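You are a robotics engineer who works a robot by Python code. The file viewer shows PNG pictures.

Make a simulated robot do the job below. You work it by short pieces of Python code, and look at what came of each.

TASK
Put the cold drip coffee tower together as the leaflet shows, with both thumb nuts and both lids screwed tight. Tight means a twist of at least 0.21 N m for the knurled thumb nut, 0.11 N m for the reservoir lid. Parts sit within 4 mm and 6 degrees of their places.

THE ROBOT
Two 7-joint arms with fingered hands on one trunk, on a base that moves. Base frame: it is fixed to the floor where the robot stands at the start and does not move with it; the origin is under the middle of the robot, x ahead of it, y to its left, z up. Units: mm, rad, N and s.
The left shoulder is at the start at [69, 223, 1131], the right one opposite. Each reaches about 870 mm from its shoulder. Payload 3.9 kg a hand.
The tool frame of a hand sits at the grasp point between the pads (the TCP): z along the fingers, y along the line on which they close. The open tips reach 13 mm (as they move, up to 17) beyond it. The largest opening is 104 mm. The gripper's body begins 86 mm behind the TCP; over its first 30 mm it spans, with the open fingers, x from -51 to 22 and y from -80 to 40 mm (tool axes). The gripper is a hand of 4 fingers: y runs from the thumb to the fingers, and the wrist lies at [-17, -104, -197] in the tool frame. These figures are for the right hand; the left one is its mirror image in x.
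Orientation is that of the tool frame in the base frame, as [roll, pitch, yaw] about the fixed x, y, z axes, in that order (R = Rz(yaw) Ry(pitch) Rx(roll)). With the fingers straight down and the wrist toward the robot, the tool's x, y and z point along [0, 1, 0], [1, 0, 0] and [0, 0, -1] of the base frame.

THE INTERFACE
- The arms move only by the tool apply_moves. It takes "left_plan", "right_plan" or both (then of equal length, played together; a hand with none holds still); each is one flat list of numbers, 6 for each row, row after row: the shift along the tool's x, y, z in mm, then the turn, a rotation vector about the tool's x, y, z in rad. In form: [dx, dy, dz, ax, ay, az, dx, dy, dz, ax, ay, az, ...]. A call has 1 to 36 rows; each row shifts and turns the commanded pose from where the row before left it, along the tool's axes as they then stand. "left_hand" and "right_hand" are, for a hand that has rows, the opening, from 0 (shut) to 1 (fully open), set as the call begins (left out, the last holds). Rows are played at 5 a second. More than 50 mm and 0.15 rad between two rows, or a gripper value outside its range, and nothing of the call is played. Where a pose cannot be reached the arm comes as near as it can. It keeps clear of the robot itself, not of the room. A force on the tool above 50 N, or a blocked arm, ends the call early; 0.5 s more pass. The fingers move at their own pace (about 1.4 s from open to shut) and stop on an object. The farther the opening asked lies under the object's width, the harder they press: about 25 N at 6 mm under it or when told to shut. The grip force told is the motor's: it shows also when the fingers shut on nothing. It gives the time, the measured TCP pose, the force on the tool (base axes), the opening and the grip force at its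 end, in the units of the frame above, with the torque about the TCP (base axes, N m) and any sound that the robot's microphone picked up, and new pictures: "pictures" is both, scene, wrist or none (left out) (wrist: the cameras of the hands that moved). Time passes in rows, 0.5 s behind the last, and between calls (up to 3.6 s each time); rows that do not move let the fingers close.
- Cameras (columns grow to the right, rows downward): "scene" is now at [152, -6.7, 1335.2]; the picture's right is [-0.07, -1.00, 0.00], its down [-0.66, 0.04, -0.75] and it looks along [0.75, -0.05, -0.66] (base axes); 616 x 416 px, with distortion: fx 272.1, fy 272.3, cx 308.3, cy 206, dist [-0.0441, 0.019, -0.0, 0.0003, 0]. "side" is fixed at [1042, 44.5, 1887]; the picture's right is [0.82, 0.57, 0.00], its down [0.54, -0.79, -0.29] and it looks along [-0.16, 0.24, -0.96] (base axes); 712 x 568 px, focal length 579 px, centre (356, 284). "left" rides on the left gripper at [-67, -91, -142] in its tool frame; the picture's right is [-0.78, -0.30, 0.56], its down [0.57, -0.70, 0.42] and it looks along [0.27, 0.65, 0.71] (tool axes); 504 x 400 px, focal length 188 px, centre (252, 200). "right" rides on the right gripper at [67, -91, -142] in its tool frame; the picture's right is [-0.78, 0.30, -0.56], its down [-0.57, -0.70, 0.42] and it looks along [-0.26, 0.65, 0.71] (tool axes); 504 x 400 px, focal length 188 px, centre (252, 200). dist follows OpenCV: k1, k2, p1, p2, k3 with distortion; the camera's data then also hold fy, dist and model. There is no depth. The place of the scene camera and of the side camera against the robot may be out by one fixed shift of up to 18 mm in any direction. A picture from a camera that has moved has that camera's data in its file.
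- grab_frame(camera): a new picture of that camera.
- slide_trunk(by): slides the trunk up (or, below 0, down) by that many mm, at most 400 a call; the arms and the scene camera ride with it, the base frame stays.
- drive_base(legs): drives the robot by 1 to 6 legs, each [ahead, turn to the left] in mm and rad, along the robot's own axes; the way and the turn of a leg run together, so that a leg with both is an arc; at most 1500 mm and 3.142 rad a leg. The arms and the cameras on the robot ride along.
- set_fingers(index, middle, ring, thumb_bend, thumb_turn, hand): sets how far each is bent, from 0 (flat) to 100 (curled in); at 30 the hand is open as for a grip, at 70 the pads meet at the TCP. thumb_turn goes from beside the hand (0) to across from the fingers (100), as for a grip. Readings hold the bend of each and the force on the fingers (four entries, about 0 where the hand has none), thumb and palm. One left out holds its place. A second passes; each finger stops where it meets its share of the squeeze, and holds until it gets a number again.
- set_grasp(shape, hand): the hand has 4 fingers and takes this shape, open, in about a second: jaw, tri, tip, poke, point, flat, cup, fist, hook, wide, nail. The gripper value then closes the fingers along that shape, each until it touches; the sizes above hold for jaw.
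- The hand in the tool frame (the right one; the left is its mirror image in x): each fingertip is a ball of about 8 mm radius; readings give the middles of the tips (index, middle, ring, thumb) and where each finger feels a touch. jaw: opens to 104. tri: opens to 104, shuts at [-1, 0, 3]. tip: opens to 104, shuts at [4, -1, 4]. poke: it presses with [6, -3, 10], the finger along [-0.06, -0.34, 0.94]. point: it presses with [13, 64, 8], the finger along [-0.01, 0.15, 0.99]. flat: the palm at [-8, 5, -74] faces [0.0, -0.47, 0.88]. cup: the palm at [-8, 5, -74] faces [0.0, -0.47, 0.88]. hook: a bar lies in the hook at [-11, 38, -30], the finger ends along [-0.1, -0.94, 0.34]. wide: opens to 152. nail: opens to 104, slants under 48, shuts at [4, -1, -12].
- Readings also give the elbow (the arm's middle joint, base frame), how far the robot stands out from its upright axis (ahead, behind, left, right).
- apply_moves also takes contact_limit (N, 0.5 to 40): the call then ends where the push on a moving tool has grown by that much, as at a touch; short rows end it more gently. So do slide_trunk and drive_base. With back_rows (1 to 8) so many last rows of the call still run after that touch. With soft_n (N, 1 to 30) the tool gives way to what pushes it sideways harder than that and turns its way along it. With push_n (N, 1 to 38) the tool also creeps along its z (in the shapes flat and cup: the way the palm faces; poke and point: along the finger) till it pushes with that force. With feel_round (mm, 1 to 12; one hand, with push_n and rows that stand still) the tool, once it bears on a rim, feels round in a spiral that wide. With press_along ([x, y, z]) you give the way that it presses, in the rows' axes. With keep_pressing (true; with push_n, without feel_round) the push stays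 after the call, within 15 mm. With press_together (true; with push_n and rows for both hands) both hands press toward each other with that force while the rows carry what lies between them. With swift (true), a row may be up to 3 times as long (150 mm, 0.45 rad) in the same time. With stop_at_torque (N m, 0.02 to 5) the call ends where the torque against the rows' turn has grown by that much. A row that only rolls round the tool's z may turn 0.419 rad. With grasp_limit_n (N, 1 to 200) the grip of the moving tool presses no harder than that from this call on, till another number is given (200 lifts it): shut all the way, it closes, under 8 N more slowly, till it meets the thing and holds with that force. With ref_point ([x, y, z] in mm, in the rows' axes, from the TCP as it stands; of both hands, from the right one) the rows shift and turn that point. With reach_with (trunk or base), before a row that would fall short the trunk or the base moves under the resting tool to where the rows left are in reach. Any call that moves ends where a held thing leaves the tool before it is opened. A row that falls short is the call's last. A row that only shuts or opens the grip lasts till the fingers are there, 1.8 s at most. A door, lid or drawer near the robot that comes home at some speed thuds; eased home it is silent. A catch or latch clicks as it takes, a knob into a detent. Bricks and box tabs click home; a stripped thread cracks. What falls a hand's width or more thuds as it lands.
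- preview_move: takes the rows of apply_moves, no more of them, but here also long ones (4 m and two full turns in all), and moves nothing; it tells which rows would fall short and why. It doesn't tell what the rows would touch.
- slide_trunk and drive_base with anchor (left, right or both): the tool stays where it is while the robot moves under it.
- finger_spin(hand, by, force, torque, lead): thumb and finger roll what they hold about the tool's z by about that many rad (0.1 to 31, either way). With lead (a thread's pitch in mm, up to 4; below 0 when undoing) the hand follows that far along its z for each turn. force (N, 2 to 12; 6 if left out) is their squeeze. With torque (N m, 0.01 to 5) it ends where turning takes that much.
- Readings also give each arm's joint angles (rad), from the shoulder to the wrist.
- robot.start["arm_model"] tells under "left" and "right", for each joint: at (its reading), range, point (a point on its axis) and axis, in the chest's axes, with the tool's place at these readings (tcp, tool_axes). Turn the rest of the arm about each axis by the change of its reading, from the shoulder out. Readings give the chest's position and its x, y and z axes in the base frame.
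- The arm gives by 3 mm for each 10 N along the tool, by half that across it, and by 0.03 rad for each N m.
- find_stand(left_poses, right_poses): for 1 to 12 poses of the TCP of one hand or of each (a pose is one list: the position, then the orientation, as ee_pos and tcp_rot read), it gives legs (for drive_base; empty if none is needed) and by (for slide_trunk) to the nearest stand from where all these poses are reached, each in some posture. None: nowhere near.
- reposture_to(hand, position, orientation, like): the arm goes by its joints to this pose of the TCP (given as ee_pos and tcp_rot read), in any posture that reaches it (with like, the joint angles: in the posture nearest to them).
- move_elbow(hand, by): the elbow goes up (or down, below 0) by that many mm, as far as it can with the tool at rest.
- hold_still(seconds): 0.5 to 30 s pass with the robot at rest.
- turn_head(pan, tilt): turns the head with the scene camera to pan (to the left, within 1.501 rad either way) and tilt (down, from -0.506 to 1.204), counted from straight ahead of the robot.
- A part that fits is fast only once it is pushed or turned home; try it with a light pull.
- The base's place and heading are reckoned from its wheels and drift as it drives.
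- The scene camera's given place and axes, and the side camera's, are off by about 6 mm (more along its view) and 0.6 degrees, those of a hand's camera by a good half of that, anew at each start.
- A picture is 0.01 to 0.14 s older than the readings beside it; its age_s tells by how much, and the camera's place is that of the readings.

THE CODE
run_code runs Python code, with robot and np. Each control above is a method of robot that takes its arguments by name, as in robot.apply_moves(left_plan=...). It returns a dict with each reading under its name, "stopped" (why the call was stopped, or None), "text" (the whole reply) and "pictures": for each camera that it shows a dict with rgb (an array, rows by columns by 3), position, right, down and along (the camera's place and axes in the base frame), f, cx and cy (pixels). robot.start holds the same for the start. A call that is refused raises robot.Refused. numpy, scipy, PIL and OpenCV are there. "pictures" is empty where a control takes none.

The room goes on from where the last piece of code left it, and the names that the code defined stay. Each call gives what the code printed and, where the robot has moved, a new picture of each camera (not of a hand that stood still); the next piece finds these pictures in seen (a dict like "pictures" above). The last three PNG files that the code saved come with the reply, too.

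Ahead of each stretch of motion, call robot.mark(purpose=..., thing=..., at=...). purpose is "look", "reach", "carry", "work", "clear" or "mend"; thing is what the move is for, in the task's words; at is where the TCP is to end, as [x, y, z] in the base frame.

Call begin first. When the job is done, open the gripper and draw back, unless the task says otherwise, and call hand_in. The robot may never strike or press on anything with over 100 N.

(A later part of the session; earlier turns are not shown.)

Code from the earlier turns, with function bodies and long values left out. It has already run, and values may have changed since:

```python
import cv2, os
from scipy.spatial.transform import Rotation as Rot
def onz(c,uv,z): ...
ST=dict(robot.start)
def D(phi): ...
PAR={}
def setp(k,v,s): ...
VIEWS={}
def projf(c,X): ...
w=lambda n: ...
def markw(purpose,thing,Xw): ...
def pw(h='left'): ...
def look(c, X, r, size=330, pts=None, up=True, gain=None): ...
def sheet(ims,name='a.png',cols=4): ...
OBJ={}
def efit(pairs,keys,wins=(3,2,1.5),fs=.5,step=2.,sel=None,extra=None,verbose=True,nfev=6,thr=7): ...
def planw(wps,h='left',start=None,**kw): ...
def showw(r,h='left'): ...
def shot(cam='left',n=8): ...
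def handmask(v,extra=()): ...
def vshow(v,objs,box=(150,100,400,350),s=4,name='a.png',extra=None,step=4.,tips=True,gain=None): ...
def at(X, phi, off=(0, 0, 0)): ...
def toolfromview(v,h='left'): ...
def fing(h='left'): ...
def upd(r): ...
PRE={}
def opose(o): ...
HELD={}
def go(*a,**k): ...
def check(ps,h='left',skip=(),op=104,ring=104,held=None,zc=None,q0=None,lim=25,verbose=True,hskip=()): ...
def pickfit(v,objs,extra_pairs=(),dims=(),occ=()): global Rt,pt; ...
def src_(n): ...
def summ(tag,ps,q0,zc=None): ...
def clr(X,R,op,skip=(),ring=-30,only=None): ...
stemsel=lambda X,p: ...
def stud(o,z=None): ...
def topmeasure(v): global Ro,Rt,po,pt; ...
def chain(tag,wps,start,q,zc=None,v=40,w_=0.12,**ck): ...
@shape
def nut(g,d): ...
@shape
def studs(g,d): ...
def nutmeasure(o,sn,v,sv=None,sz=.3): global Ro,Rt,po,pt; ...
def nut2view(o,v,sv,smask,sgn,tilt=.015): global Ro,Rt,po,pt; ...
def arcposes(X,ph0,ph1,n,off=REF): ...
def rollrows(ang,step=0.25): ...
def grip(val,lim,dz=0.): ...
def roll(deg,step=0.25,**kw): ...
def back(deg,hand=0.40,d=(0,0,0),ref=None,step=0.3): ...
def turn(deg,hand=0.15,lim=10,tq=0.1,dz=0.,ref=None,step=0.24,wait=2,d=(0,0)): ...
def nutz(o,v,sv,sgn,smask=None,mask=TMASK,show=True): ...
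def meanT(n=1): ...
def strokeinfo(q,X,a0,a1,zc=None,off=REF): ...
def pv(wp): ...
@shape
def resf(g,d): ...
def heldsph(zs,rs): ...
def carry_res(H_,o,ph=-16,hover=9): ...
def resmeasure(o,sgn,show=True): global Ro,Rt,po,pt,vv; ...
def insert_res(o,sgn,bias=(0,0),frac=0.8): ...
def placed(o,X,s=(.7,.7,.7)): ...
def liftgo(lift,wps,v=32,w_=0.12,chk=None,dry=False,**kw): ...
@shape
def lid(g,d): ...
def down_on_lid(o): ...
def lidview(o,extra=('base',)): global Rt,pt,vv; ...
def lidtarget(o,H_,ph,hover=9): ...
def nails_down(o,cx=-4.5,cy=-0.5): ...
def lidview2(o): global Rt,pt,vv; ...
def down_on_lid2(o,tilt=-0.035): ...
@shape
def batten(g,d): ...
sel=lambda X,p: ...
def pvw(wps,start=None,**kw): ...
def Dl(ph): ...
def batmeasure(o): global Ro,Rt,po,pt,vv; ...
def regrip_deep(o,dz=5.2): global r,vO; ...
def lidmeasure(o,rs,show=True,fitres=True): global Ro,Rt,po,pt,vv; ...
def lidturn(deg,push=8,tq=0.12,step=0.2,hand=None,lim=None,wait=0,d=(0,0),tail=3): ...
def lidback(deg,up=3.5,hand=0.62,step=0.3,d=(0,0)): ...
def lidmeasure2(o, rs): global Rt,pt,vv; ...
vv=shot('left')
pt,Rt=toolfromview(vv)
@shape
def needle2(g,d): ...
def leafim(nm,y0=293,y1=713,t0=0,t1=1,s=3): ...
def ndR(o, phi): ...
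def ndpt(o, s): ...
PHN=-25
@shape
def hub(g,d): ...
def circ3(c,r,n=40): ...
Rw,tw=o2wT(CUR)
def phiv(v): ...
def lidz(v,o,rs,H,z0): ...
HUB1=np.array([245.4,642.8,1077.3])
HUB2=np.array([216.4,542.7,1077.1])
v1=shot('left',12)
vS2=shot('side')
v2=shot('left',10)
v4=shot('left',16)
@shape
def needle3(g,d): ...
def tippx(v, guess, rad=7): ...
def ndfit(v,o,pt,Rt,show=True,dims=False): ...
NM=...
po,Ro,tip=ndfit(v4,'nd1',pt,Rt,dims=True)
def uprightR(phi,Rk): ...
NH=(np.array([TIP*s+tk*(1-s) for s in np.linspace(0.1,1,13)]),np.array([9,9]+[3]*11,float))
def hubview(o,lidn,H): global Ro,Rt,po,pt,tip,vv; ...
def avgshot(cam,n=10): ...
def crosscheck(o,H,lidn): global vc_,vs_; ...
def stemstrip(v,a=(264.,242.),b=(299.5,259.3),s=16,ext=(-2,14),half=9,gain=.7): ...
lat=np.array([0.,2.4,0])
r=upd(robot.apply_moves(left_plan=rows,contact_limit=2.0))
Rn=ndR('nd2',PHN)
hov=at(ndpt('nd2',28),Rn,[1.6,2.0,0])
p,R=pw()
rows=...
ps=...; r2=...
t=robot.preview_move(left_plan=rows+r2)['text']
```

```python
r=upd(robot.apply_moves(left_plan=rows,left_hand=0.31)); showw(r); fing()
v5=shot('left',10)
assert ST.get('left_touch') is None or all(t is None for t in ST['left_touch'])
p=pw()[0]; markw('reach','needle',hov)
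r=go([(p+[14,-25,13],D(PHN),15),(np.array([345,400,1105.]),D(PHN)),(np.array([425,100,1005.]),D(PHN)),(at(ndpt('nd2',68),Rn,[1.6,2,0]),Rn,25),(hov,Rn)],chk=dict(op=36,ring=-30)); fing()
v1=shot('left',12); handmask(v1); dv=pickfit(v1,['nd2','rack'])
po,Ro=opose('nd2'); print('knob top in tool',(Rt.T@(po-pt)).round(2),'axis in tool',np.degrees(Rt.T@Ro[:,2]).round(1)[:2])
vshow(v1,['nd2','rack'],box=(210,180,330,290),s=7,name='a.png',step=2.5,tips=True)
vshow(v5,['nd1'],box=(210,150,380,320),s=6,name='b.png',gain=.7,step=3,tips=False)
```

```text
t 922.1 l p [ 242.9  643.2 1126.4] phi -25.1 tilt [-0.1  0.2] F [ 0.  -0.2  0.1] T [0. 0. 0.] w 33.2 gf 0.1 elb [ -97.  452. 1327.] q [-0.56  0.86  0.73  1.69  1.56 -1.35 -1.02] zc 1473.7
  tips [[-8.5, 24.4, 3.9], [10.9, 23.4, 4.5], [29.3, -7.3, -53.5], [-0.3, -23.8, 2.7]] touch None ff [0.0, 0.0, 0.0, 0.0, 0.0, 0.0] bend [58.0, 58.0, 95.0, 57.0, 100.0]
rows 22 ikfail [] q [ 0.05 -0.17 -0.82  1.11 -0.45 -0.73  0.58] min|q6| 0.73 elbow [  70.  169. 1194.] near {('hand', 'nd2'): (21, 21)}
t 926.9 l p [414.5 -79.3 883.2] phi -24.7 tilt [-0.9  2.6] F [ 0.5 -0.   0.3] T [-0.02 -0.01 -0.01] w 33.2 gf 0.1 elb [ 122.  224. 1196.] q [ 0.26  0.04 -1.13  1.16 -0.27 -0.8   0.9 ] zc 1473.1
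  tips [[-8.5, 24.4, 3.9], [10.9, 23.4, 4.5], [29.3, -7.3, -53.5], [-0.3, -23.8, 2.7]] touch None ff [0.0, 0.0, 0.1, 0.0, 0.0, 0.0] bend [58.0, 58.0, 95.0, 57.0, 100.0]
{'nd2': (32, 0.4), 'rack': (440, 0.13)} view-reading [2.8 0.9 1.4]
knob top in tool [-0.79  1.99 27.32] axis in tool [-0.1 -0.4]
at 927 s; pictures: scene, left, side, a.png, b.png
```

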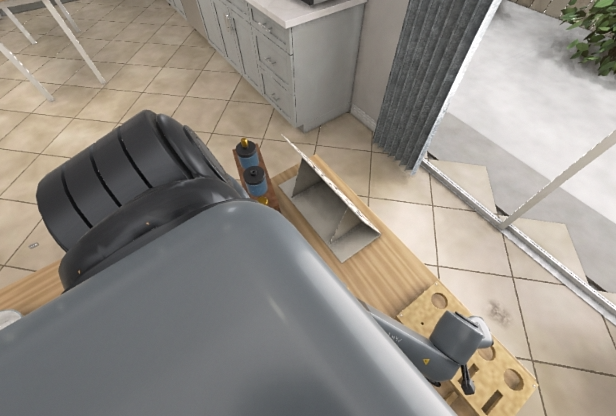

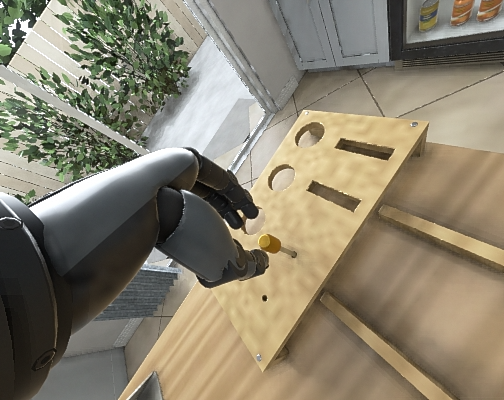

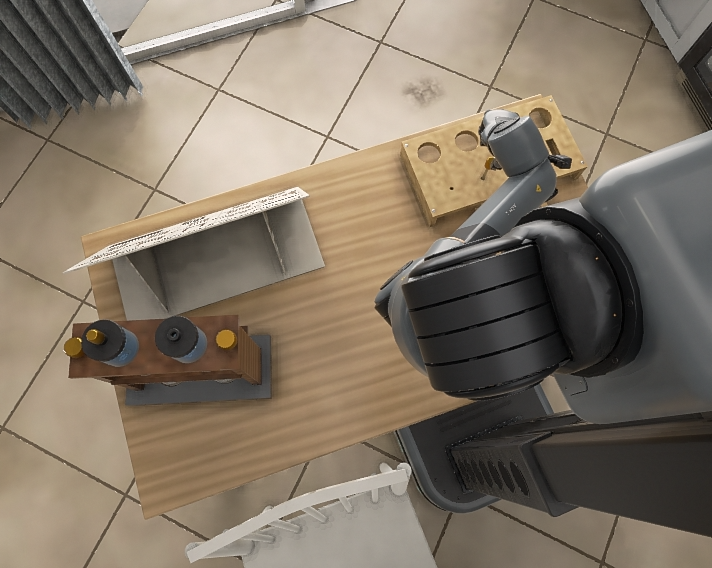

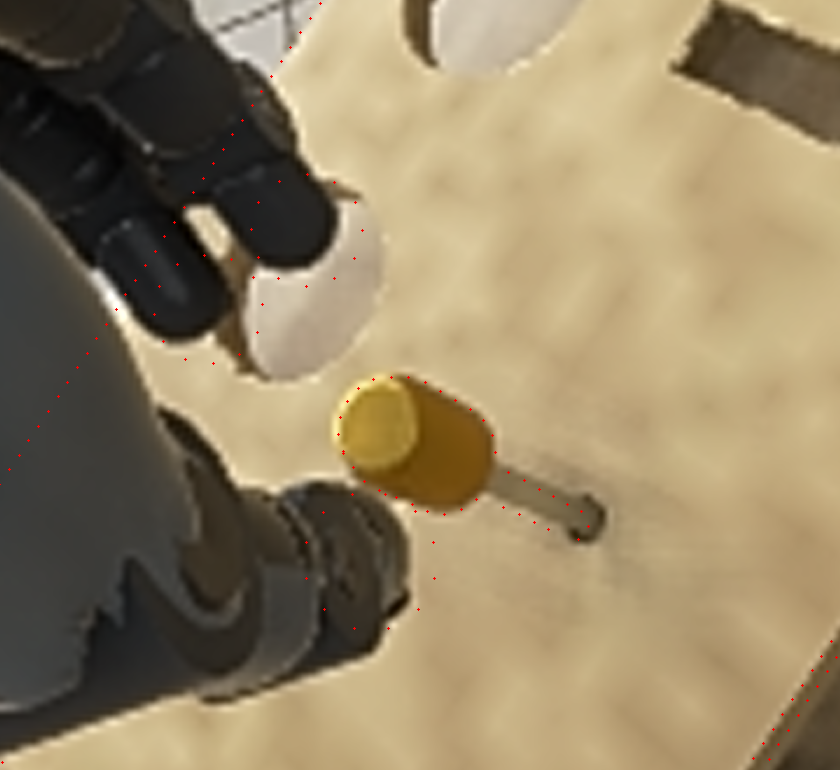

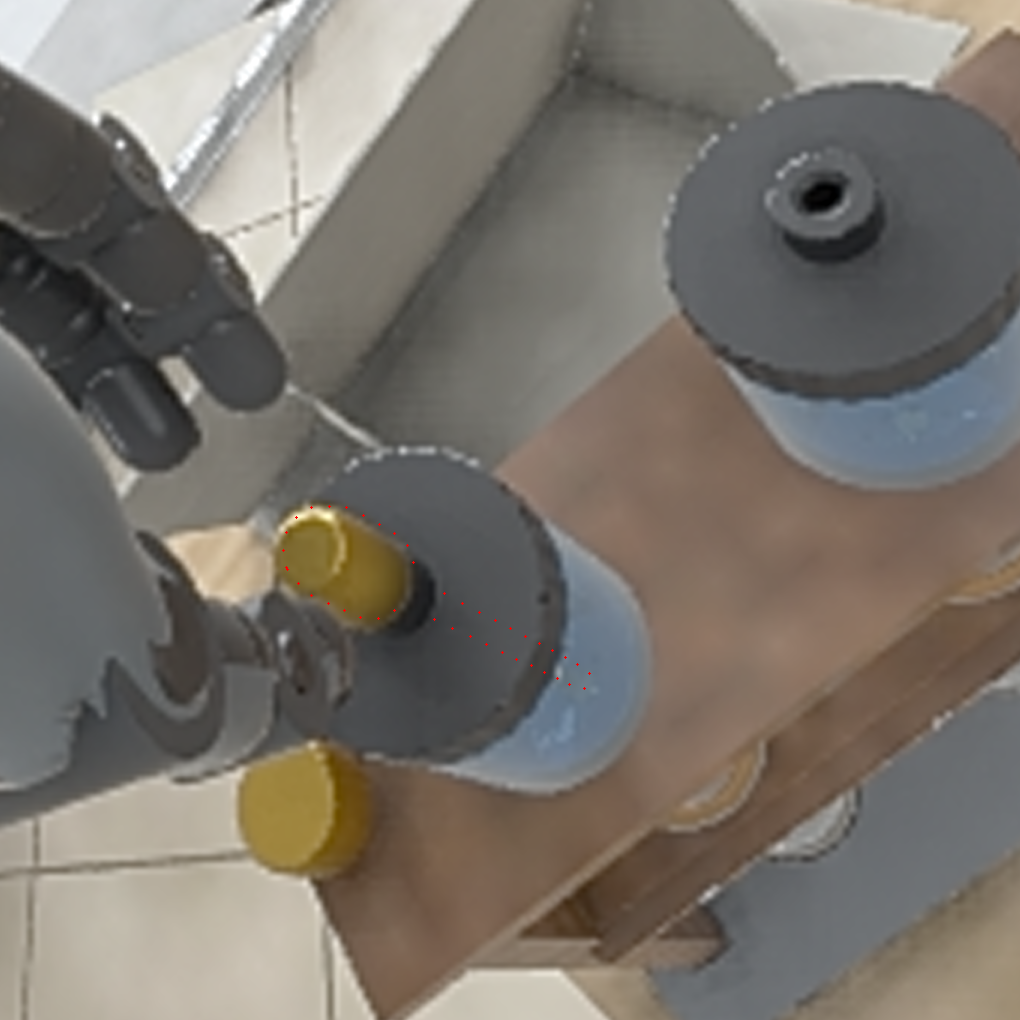

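```python
p,R=pw(); tgt=p+R@np.array([-2.6,0.0,36.6])
markw('reach','needle',tgt)
r=go([(tgt,R)],v=13)
v2=shot('left',10); handmask(v2); dv=pickfit(v2,['nd2','rack'])
po,Ro=opose('nd2'); print('knob top in tool',(Rt.T@(po-pt)).round(2),'axis in tool',np.degrees(Rt.T@Ro[:,2]).round(1)[:2]); fing()
vshow(v2,['nd2','rack'],box=(200,180,310,280),s=8,name='a.png',step=2.5,tips=True)
p,R=pw(); q=np.array(ST['left_joint angles'])
for ph2 in (-25,-45,-65):
    ins=at(HUB2+[-1,2,14],ph2,[2,2.5,127])
    s,q2=chain('carry %d'%ph2,[(p-R[:,2]*82,R,15),(np.array([425,-55,990.]),D(PHN),25),(np.array([440,100,1095.]),D(PHN)),(np.array([415,290,1185.]),D((PHN+ph2)/2)),(np.array([300,470,1230.]),D(ph2)),(ins+[8,-6,14],D(ph2),15),(ins,D(ph2))],(p,R),q,v=31,op=12,ring=-30,held=NH,skip=('nd2','rack','table'))
    chain('ins',[(ins-[0,0,126],D(ph2))],s,q2,v=20,op=34,ring=-30,skip=('nd2',))
```

```text
t 928.2 l p [414.  -80.4 846.5] phi -24.7 tilt [-0.9  2.6] F [0.1 0.3 0.9] T [ 0.01 -0.    0.  ] w 33.2 gf 0.0 elb [ 122.  205. 1201.] q [ 0.27 -0.02 -1.14  0.96 -0.34 -0.67  0.99] zc 1473.7
{'nd2': (23, 0.42), 'rack': (487, 0.43)} view-reading [-0.8  1.3  0.9]
knob top in tool [ 2.62  4.21 -9.89] axis in tool [-0.1 -0. ]
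  tips [[-8.5, 24.4, 3.9], [10.9, 23.4, 4.5], [29.3, -7.3, -53.5], [-0.3, -23.8, 2.7]] touch None ff [0.1, 0.0, 0.0, 0.0, 0.0, 0.0] bend [58.0, 58.0, 95.0, 57.0, 100.0]
carry -25 31 bad 0 maxstep 0.15 q [-0.83  0.73  0.95  2.22  1.63 -1.39 -0.73] minq6 0.73 maxq4 2.44
rows 31 ikfail [] q [-0.83  0.73  0.95  2.22  1.63 -1.39 -0.73] min|q6| 0.73 elbow [-167.  417. 1348.] near {('held', 'lid2'): (10, 30)}
ins 8 bad 0 maxstep 0.05 q [-0.78  0.65  0.65  2.06  1.45 -1.2  -0.92] minq6 1.2 maxq4 2.21
rows 8 ikfail [] q [-0.78  0.65  0.65  2.06  1.45 -1.2  -0.92] min|q6| 1.20 elbow [-160.  397. 1317.] near {('hand', 'lid2'): (4, 7), ('hand', 'res2'): (20, 7)}
carry -45 31 bad 0 maxstep 0.15 q [-0.78  0.85  0.93  2.08  1.8  -1.54 -1.04] minq6 0.73 maxq4 2.37
rows 31 ikfail [] q [-0.78  0.85  0.93  2.08  1.8  -1.54 -1.04] min|q6| 0.73 elbow [-144.  445. 1360.] near {('held', 'lid2'): (10, 30)}
ins 8 bad 0 maxstep 0.05 q [-0.72  0.78  0.63  1.93  1.62 -1.37 -1.23] minq6 1.37 maxq4 2.08
rows 8 ikfail [] q [-0.72  0.78  0.63  1.93  1.62 -1.37 -1.23] min|q6| 1.37 elbow [-137.  429. 1328.] near {('hand', 'lid2'): (4, 7), ('hand', 'res2'): (20, 7)}
carry -65 31 bad 0 maxstep 0.16 q [-0.72  0.98  0.87  1.96  1.9  -1.7  -1.32] minq6 0.73 maxq4 2.34
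rows 31 ikfail [] q [-0.72  0.98  0.87  1.96  1.9  -1.7  -1.32] min|q6| 0.73 elbow [-118.  470. 1374.] near {('held', 'lid2'): (10, 30)}
ins 8 bad 0 maxstep 0.05 q [-0.64  0.9   0.57  1.82  1.72 -1.52 -1.51] minq6 1.52 maxq4 1.96
rows 8 ikfail [] q [-0.64  0.9   0.57  1.82  1.72 -1.52 -1.51] min|q6| 1.52 elbow [-109.  457. 1341.] near {('hand', 'lid2'): (4, 7), ('hand', 'res2'): (20, 7)}
at 928 s; pictures: scene, left, side, a.png
```

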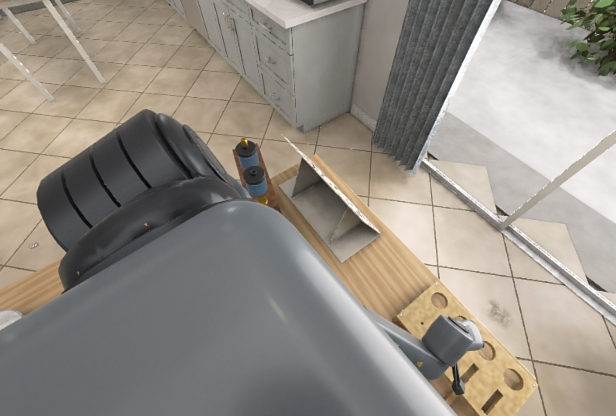

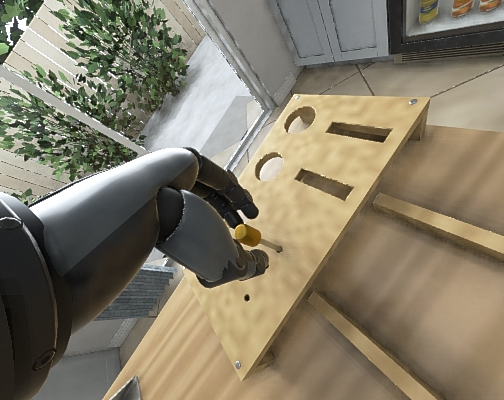

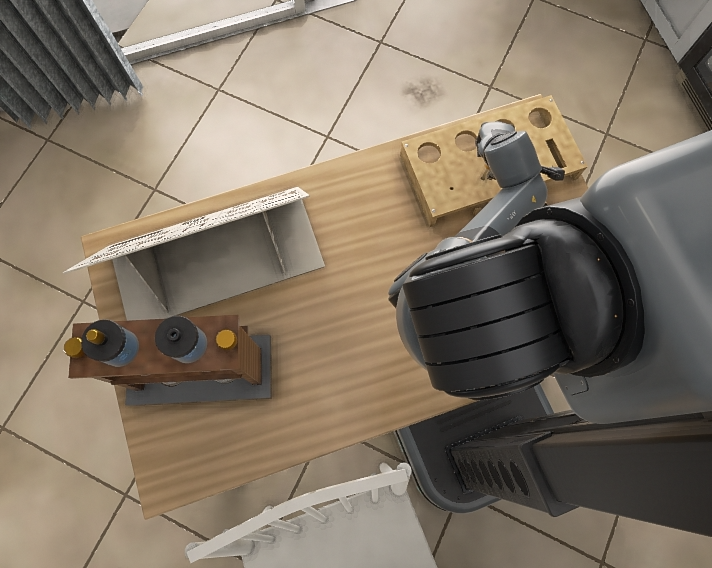

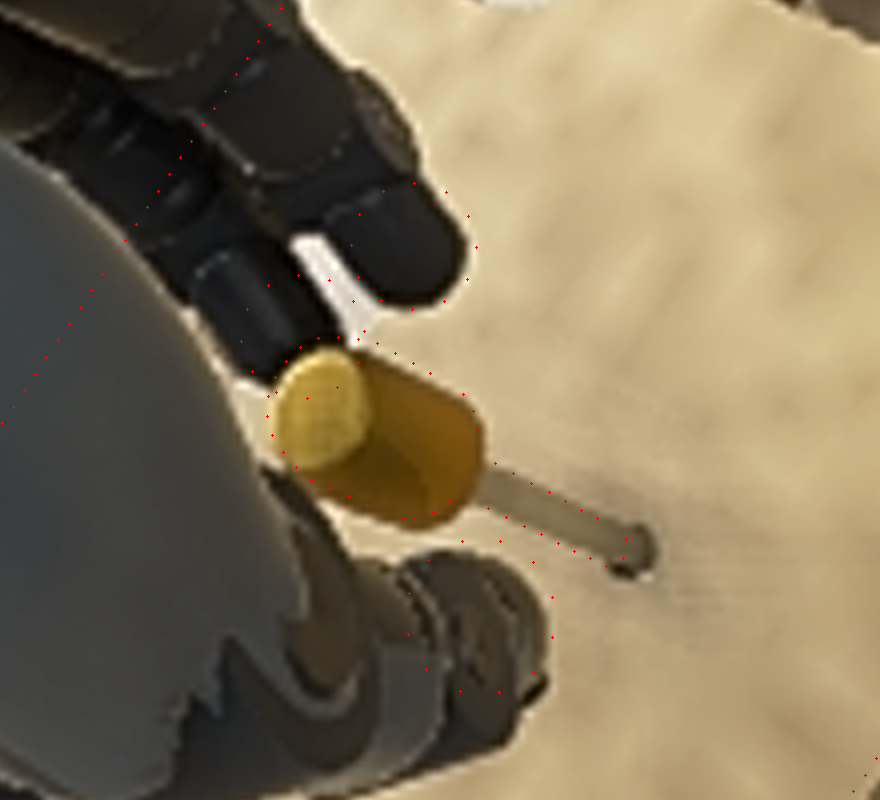

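```python
markw('reach','needle',pw()[0])
r=upd(robot.apply_moves(left_plan=[0.1,0.8,0.,0.,0.,0.]+[0.]*6*3,left_hand=0.05,grasp_limit_n=10)); showw(r); fing()
T_=ST['left_touch']; assert T_[0] and T_[1] and T_[3]
p,R=pw(); markw('carry','needle',p-R[:,2]*82)
rows=[x for dz in (4,9,14,17,17,13,8) for x in (0.,0.,-float(dz),0.,0.,0.)]
r=upd(robot.apply_moves(left_plan=rows)); showw(r); fing()
v4=shot('left',16); handmask(v4); dv=pickfit(v4,['rack'])
OBJ['nd2']='needle3'; HELD['nd2']=HELD['nd1']
m=np.zeros((400,504),np.uint8); cv2.fillPoly(m,[NM.astype(np.int32)],1); VIEWS[v4]['mask']=m
po,Ro,tip=ndfit(v4,'nd2',pt,Rt)
vshow(v4,['nd2'],box=(225,205,325,285),s=11,name='a.png',step=1.5,tips=False)
```

```text
t 929.8 l p [415.6 -79.9 846.5] phi -24.7 tilt [-0.9  2.6] F [ 0.   0.5 -0.5] T [-0.02 -0.02  0.02] w 15.7 gf 9.6 elb [ 122.  205. 1201.] q [ 0.27 -0.02 -1.14  0.96 -0.34 -0.67  0.99] zc 1473.7
  tips [[-8.6, 13.3, 3.5], [11.6, 14.0, 3.4], [29.7, -7.1, -61.8], [0.3, -13.4, 2.3]] touch [[-2.8, 9.5, 2.5], [7.4, 9.9, 3.2], None, [1.4, -6.8, 1.6]] ff [2.9, 4.3, 0.0, 0.1, 6.0, 0.1] bend [68.0, 66.0, 100.0, 64.0, 100.0]
t 931.2 l p [417.4 -81.5 879.8] phi -24.7 tilt [-0.9  2.6] F [-0.6  0.1 -0.7] T [-0.03 -0.02 -0.04] w 9.0 gf 9.9 elb [ 120.  218. 1196.] q [ 0.26  0.03 -1.14  1.13 -0.27 -0.78  0.92] zc 1474.0
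   > stopped in row 5 (left hand): the held thing left the tool; the commanded pose is now the measured one
  tips [[-8.1, 9.0, 1.9], [10.6, 8.3, 2.2], [30.1, -3.4, -63.3], [-0.3, -4.1, -0.4]] touch None ff [0.0, 0.0, 0.0, 0.1, 0.0, 0.0] bend [70.0, 71.0, 100.0, 67.0, 100.0]
{'rack': (447, 0.28)} view-reading [-1.6 -0.8  0.2]
{('L313', 'nd2'): (81, 0.24)} knob [ 2.41  2.36 -7.82] tip [  0.89   4.77 127.45] tilt W [ 0.3 -1.5]
at 931 s; pictures: scene, left, side, a.png
```

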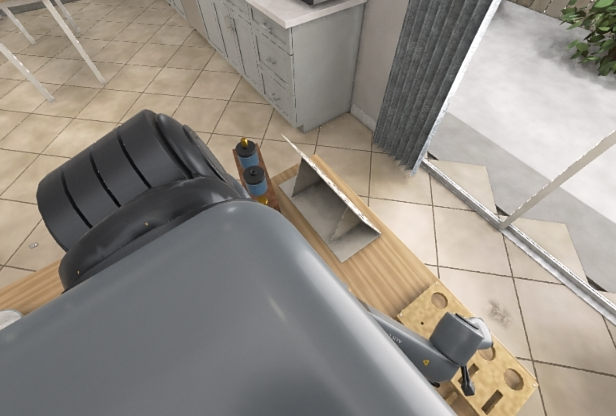

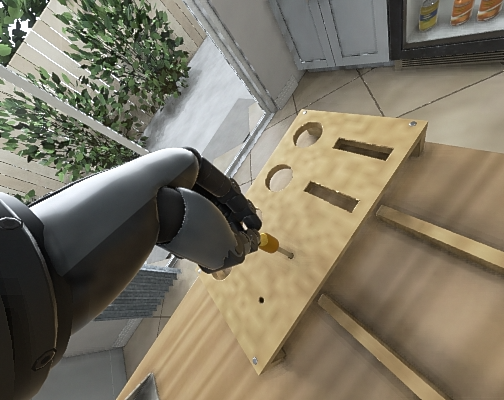

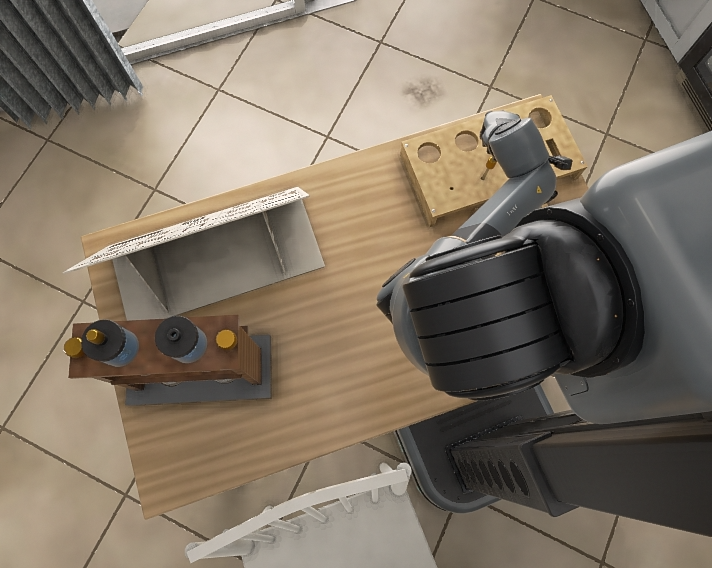

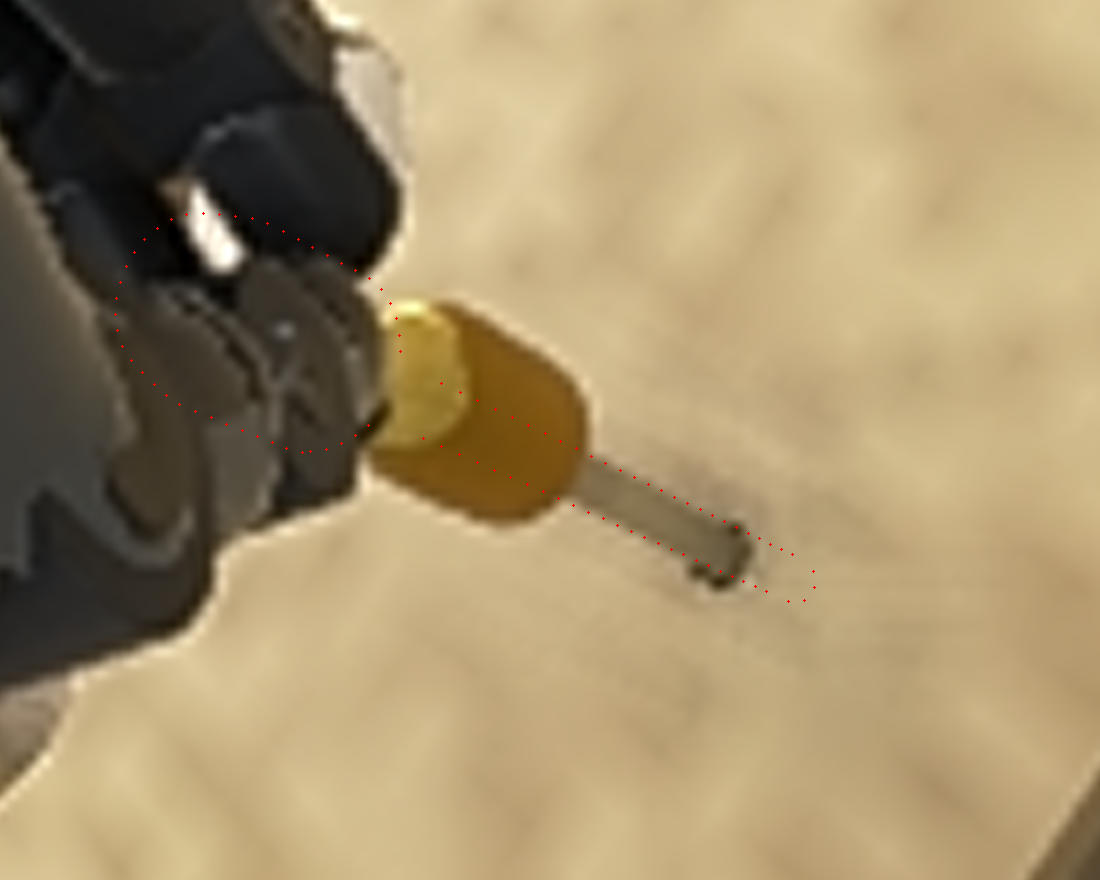

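```python
print(r['text'][-1200:])
vS3=avgshot('side',8)
a=VIEWS[vS2]['rgb'].astype(np.float32); b=VIEWS[vS3]['rgb'].astype(np.float32); c_=VIEWS['S308']['rgb'].astype(np.float32)
def cr(im): return cv2.resize(im[85:235,390:600].clip(0,255).astype(np.uint8),None,fx=4,fy=4,interpolation=cv2.INTER_CUBIC)
sheet([cr(c_),cr(b),cr(128+2*(b-c_))],'a.png',2)
print(PAR['o_rack'],PAR['d_'+OBJ['rack']]); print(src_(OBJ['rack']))
```

```text
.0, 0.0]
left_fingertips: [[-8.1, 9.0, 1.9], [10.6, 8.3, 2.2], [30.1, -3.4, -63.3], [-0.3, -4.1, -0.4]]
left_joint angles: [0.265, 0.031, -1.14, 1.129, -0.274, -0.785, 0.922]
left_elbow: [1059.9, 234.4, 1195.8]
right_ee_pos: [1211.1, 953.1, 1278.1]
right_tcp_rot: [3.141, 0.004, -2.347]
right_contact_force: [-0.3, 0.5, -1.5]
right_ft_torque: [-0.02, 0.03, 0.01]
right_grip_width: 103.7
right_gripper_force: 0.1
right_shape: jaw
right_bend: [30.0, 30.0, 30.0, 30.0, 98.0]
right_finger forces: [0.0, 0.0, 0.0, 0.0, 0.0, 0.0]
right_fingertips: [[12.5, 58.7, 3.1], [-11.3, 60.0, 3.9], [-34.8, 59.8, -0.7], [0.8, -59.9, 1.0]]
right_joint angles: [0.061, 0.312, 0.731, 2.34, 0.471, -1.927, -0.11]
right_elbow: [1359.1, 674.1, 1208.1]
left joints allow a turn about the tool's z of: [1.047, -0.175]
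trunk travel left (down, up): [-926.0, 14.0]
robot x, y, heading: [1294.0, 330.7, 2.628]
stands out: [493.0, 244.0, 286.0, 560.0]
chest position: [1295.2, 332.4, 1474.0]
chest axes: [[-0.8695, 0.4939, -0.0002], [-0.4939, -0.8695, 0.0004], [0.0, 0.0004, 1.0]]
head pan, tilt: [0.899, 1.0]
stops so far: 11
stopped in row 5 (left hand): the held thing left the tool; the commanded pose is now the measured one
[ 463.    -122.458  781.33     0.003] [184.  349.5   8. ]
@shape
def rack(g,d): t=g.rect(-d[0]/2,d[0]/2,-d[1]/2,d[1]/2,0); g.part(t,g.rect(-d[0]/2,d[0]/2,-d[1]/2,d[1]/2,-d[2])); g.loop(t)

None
at 931 s; pictures: a.png
```

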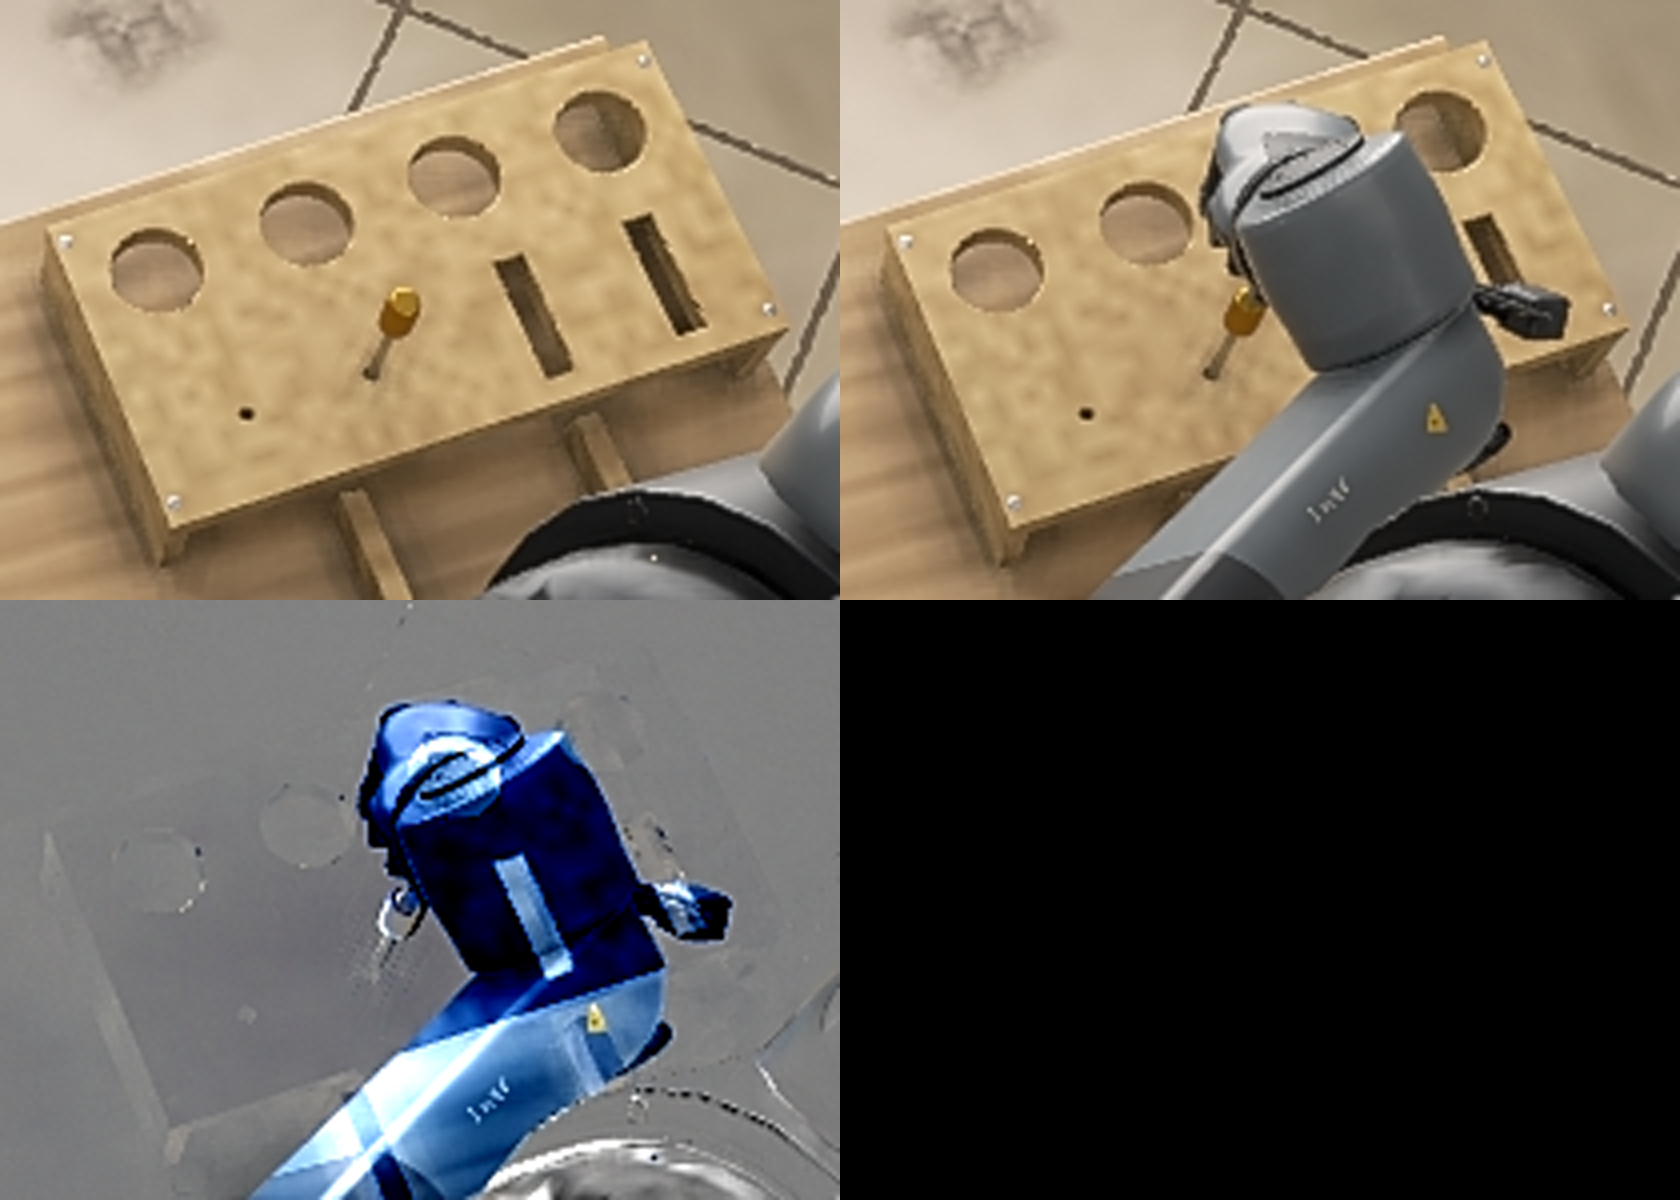

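```python
ims=[look(n,[416,-45,770],80,size=640,gain=.7) for n in ['L249','L271','L270','L134']]
sheet(ims,'a.png',2)
OBJ['nd2']='needle2'; PRE.pop('nd2',None); setp('o_nd2',[418.8,-79.8,857.25,0,0.05,0.015],[2,2,.4,.001,.03,.03])
handmask(v4); VIEWS[vS3]['mask']=None
print(efit([(v4,'nd2'),(vS3,'nd2')],['o_nd2'],wins=(2.5,2,1.5),fs=.4,step=1.,thr=5,verbose=2))
vshow(v4,['nd2'],box=(225,205,325,285),s=11,name='b.png',step=1.5,tips=False)
po,Ro=opose('nd2'); print('axis at plate',(po-Ro[:,2]*(857.25-777)).round(1))
```

```text
o_nd2 [417.4   -82.249 856.426  -0.      0.054  -0.007] +- [0.257 0.121 0.294 0.001 0.003 0.007]
{('L313', 'nd2'): (68, 0.11), ('S314', 'nd2'): (53, 0.31)}
axis at plate [418.  -77.9 776.3]
at 931 s; pictures: a.png, b.png
```

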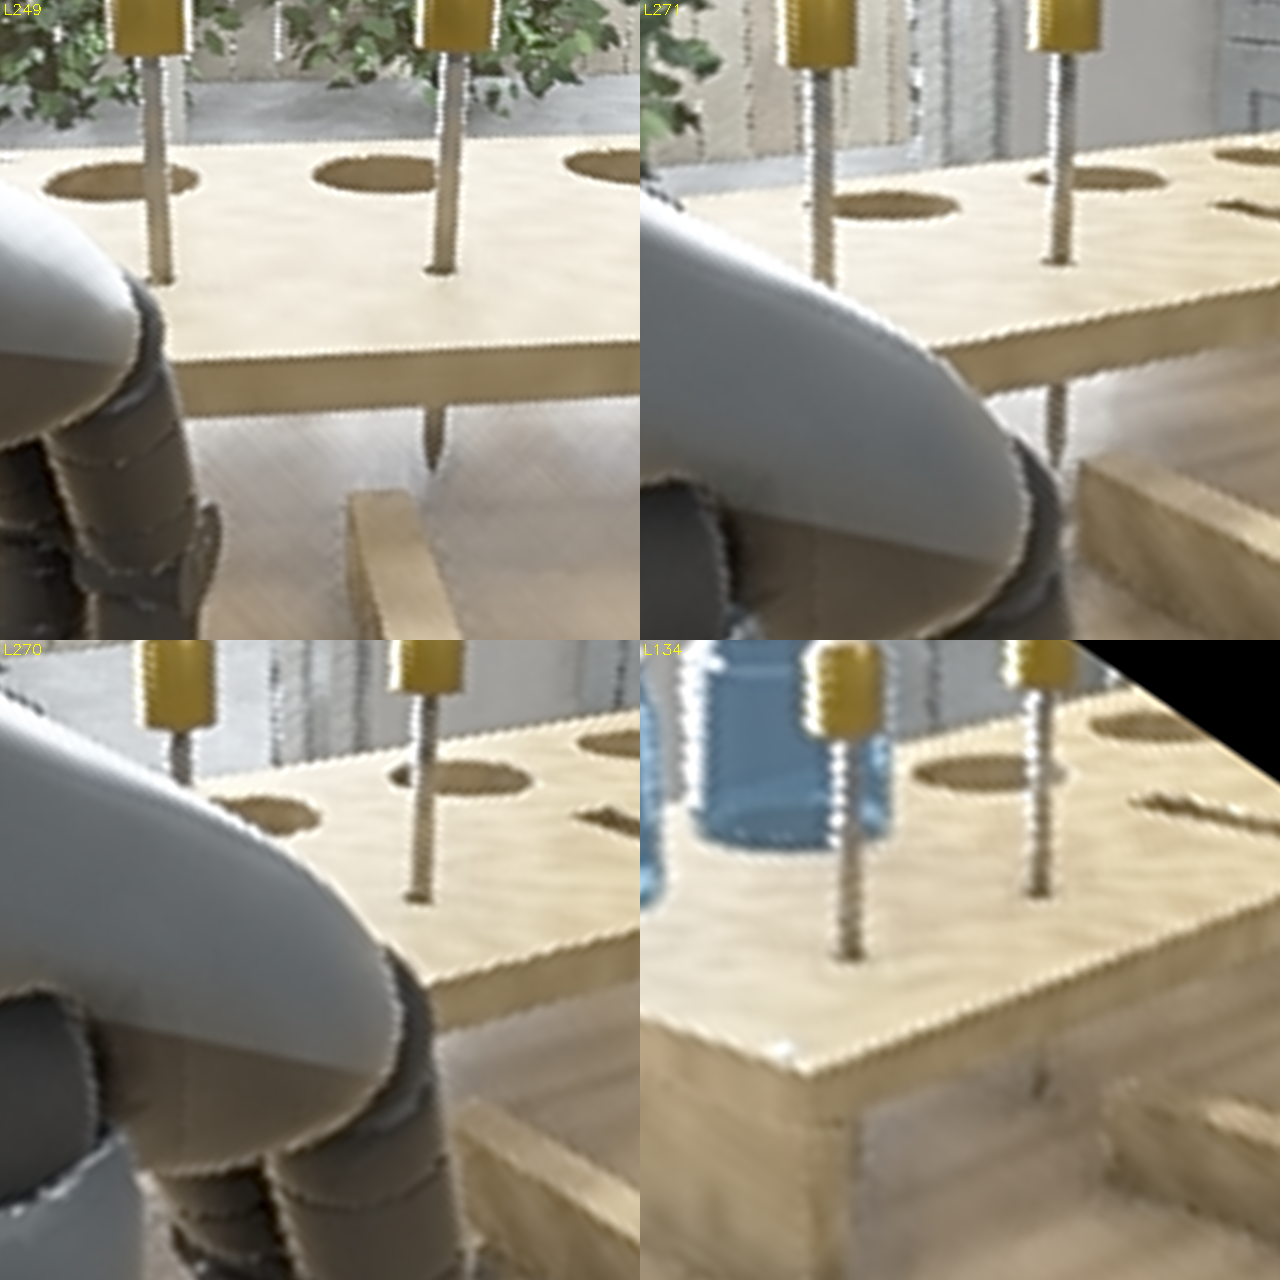

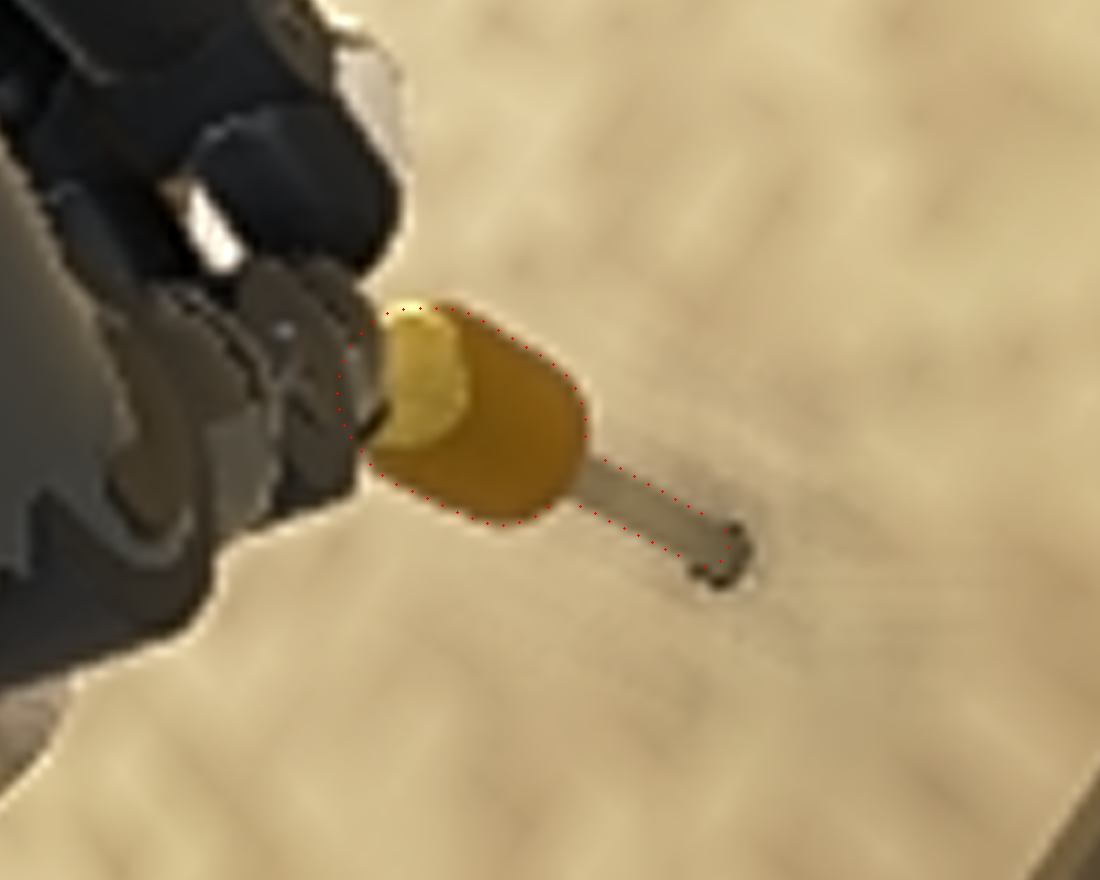

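```python
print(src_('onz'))
def darkcen(v,g,r=5):
    im=VIEWS[v]['rgb'].astype(np.float32).mean(2); x,y=int(round(g[0])),int(round(g[1])); S=im[y-r:y+r+1,x-r:x+r+1]; bg=np.median(S); W_=np.clip(bg-S-12,0,None); Y,X=np.mgrid[y-r:y+r+1,x-r:x+r+1]; return np.array([(W_*X).sum(),(W_*Y).sum()])/W_.sum()
for v in ('L294',v1,v2,v4):
    g=projf(w(v),np.array([[416.6,-5.8,781.3]]))[0]; c=darkcen(v,g); print(v,g.round(1),c.round(2),onz(w(v),c,781.3).round(2),(toolfromview(v)[0]-(Rw@np.array(VIEWS[v]['ST']['left_ee_pos'])+tw)).round(1))
ims=[look(v,[417.3,-76,781.3],14,size=420,pts=[circ3([417.3,-76,781.3],3.5,24)]) for v in ('L294','L292',v1,v2,v4,'L214')]
sheet(ims,'a.png',3)
```

```text
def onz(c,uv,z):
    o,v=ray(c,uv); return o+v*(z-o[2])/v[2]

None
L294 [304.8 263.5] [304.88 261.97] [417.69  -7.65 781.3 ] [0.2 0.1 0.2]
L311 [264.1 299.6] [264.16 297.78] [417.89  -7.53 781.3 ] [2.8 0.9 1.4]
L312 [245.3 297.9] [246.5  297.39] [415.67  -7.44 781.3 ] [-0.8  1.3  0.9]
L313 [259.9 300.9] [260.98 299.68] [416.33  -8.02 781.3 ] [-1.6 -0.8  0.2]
at 931 s; pictures: a.png
```

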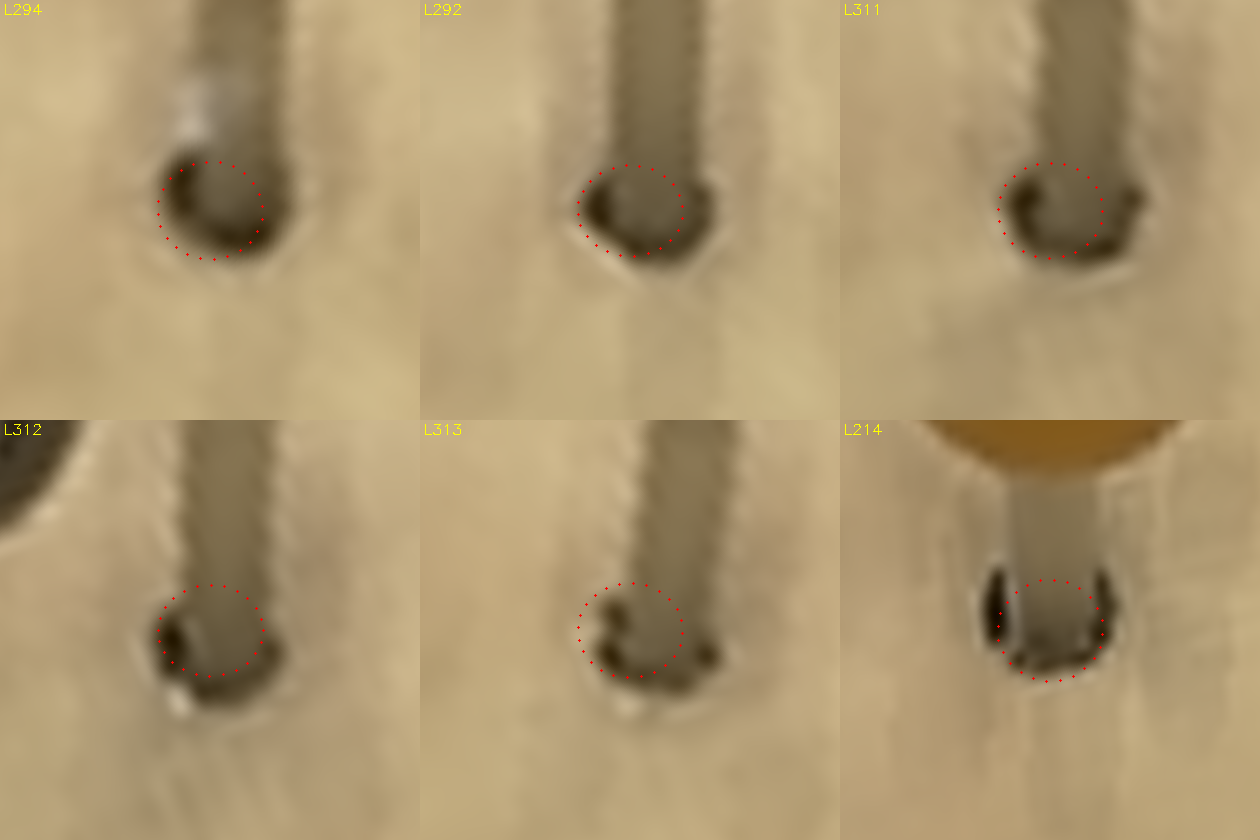

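```python
pt,Rt=toolfromview(v4); p,R=pw(); dv=pt-p
PH2=-35
Rg=Rot.from_rotvec([0.025,0,0]).as_matrix()@D(PH2); K=np.array([417.0,-80.3,857.2])-dv
tg=at(K,Rg,[2.2,2.6,-11]); print(tg,p)
markw('mend','needle',tg)
r=go([(tg-Rg[:,2]*30,Rg,6),(tg,Rg)],v=11,w_=0.07,head=1,hand=0.35,chk=dict(op=36,ring=-30,skip=('nd2',)))
v2=shot('left',12); handmask(v2); dv=pickfit(v2,['nd2','rack'])
po,Ro=opose('nd2'); print('knob top in tool',(Rt.T@(po-pt)).round(2),'axis in tool',np.degrees(Rt.T@Ro[:,2]).round(1)[:2]); fing()
print([l for l in r['text'].split('\n') if 'allow' in l])
vshow(v2,['nd2','rack'],box=(200,180,310,280),s=8,name='a.png',step=2.5,tips=True)
```

```text
[415.223 -79.553 846.037] [417.419 -81.512 879.8  ]
rows 7 ikfail [] q [ 0.32  0.04 -1.19  0.99 -0.18 -0.57  0.8 ] min|q6| 0.57 elbow [ 135.  221. 1201.] near {}
t 933.8 l p [414.  -79.5 844.5] phi -34.8 tilt [0.  1.3] F [-1.   0.3  0.5] T [ 0.04 -0.01  0.  ] w 34.4 gf 0.1 elb [ 130.  223. 1201.] q [ 0.3   0.04 -1.18  1.   -0.19 -0.57  0.8 ] zc 1474.0
{'nd2': (29, 0.12), 'rack': (485, 0.42)} view-reading [-1.4 -0.4  1.1]
knob top in tool [  1.02   5.12 -10.84] axis in tool [-1.8  0.8]
  tips [[-8.9, 24.8, 4.1], [11.0, 26.5, 4.1], [29.8, -6.8, -53.5], [-0.2, -27.2, 3.2]] touch None ff [0.0, 0.0, 0.1, 0.1, 0.1, 0.1] bend [56.0, 56.0, 95.0, 57.0, 100.0]
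["left joints allow a turn about the tool's z of: [0.524, -0.349]"]
at 934 s; pictures: scene, left, side, a.png
```

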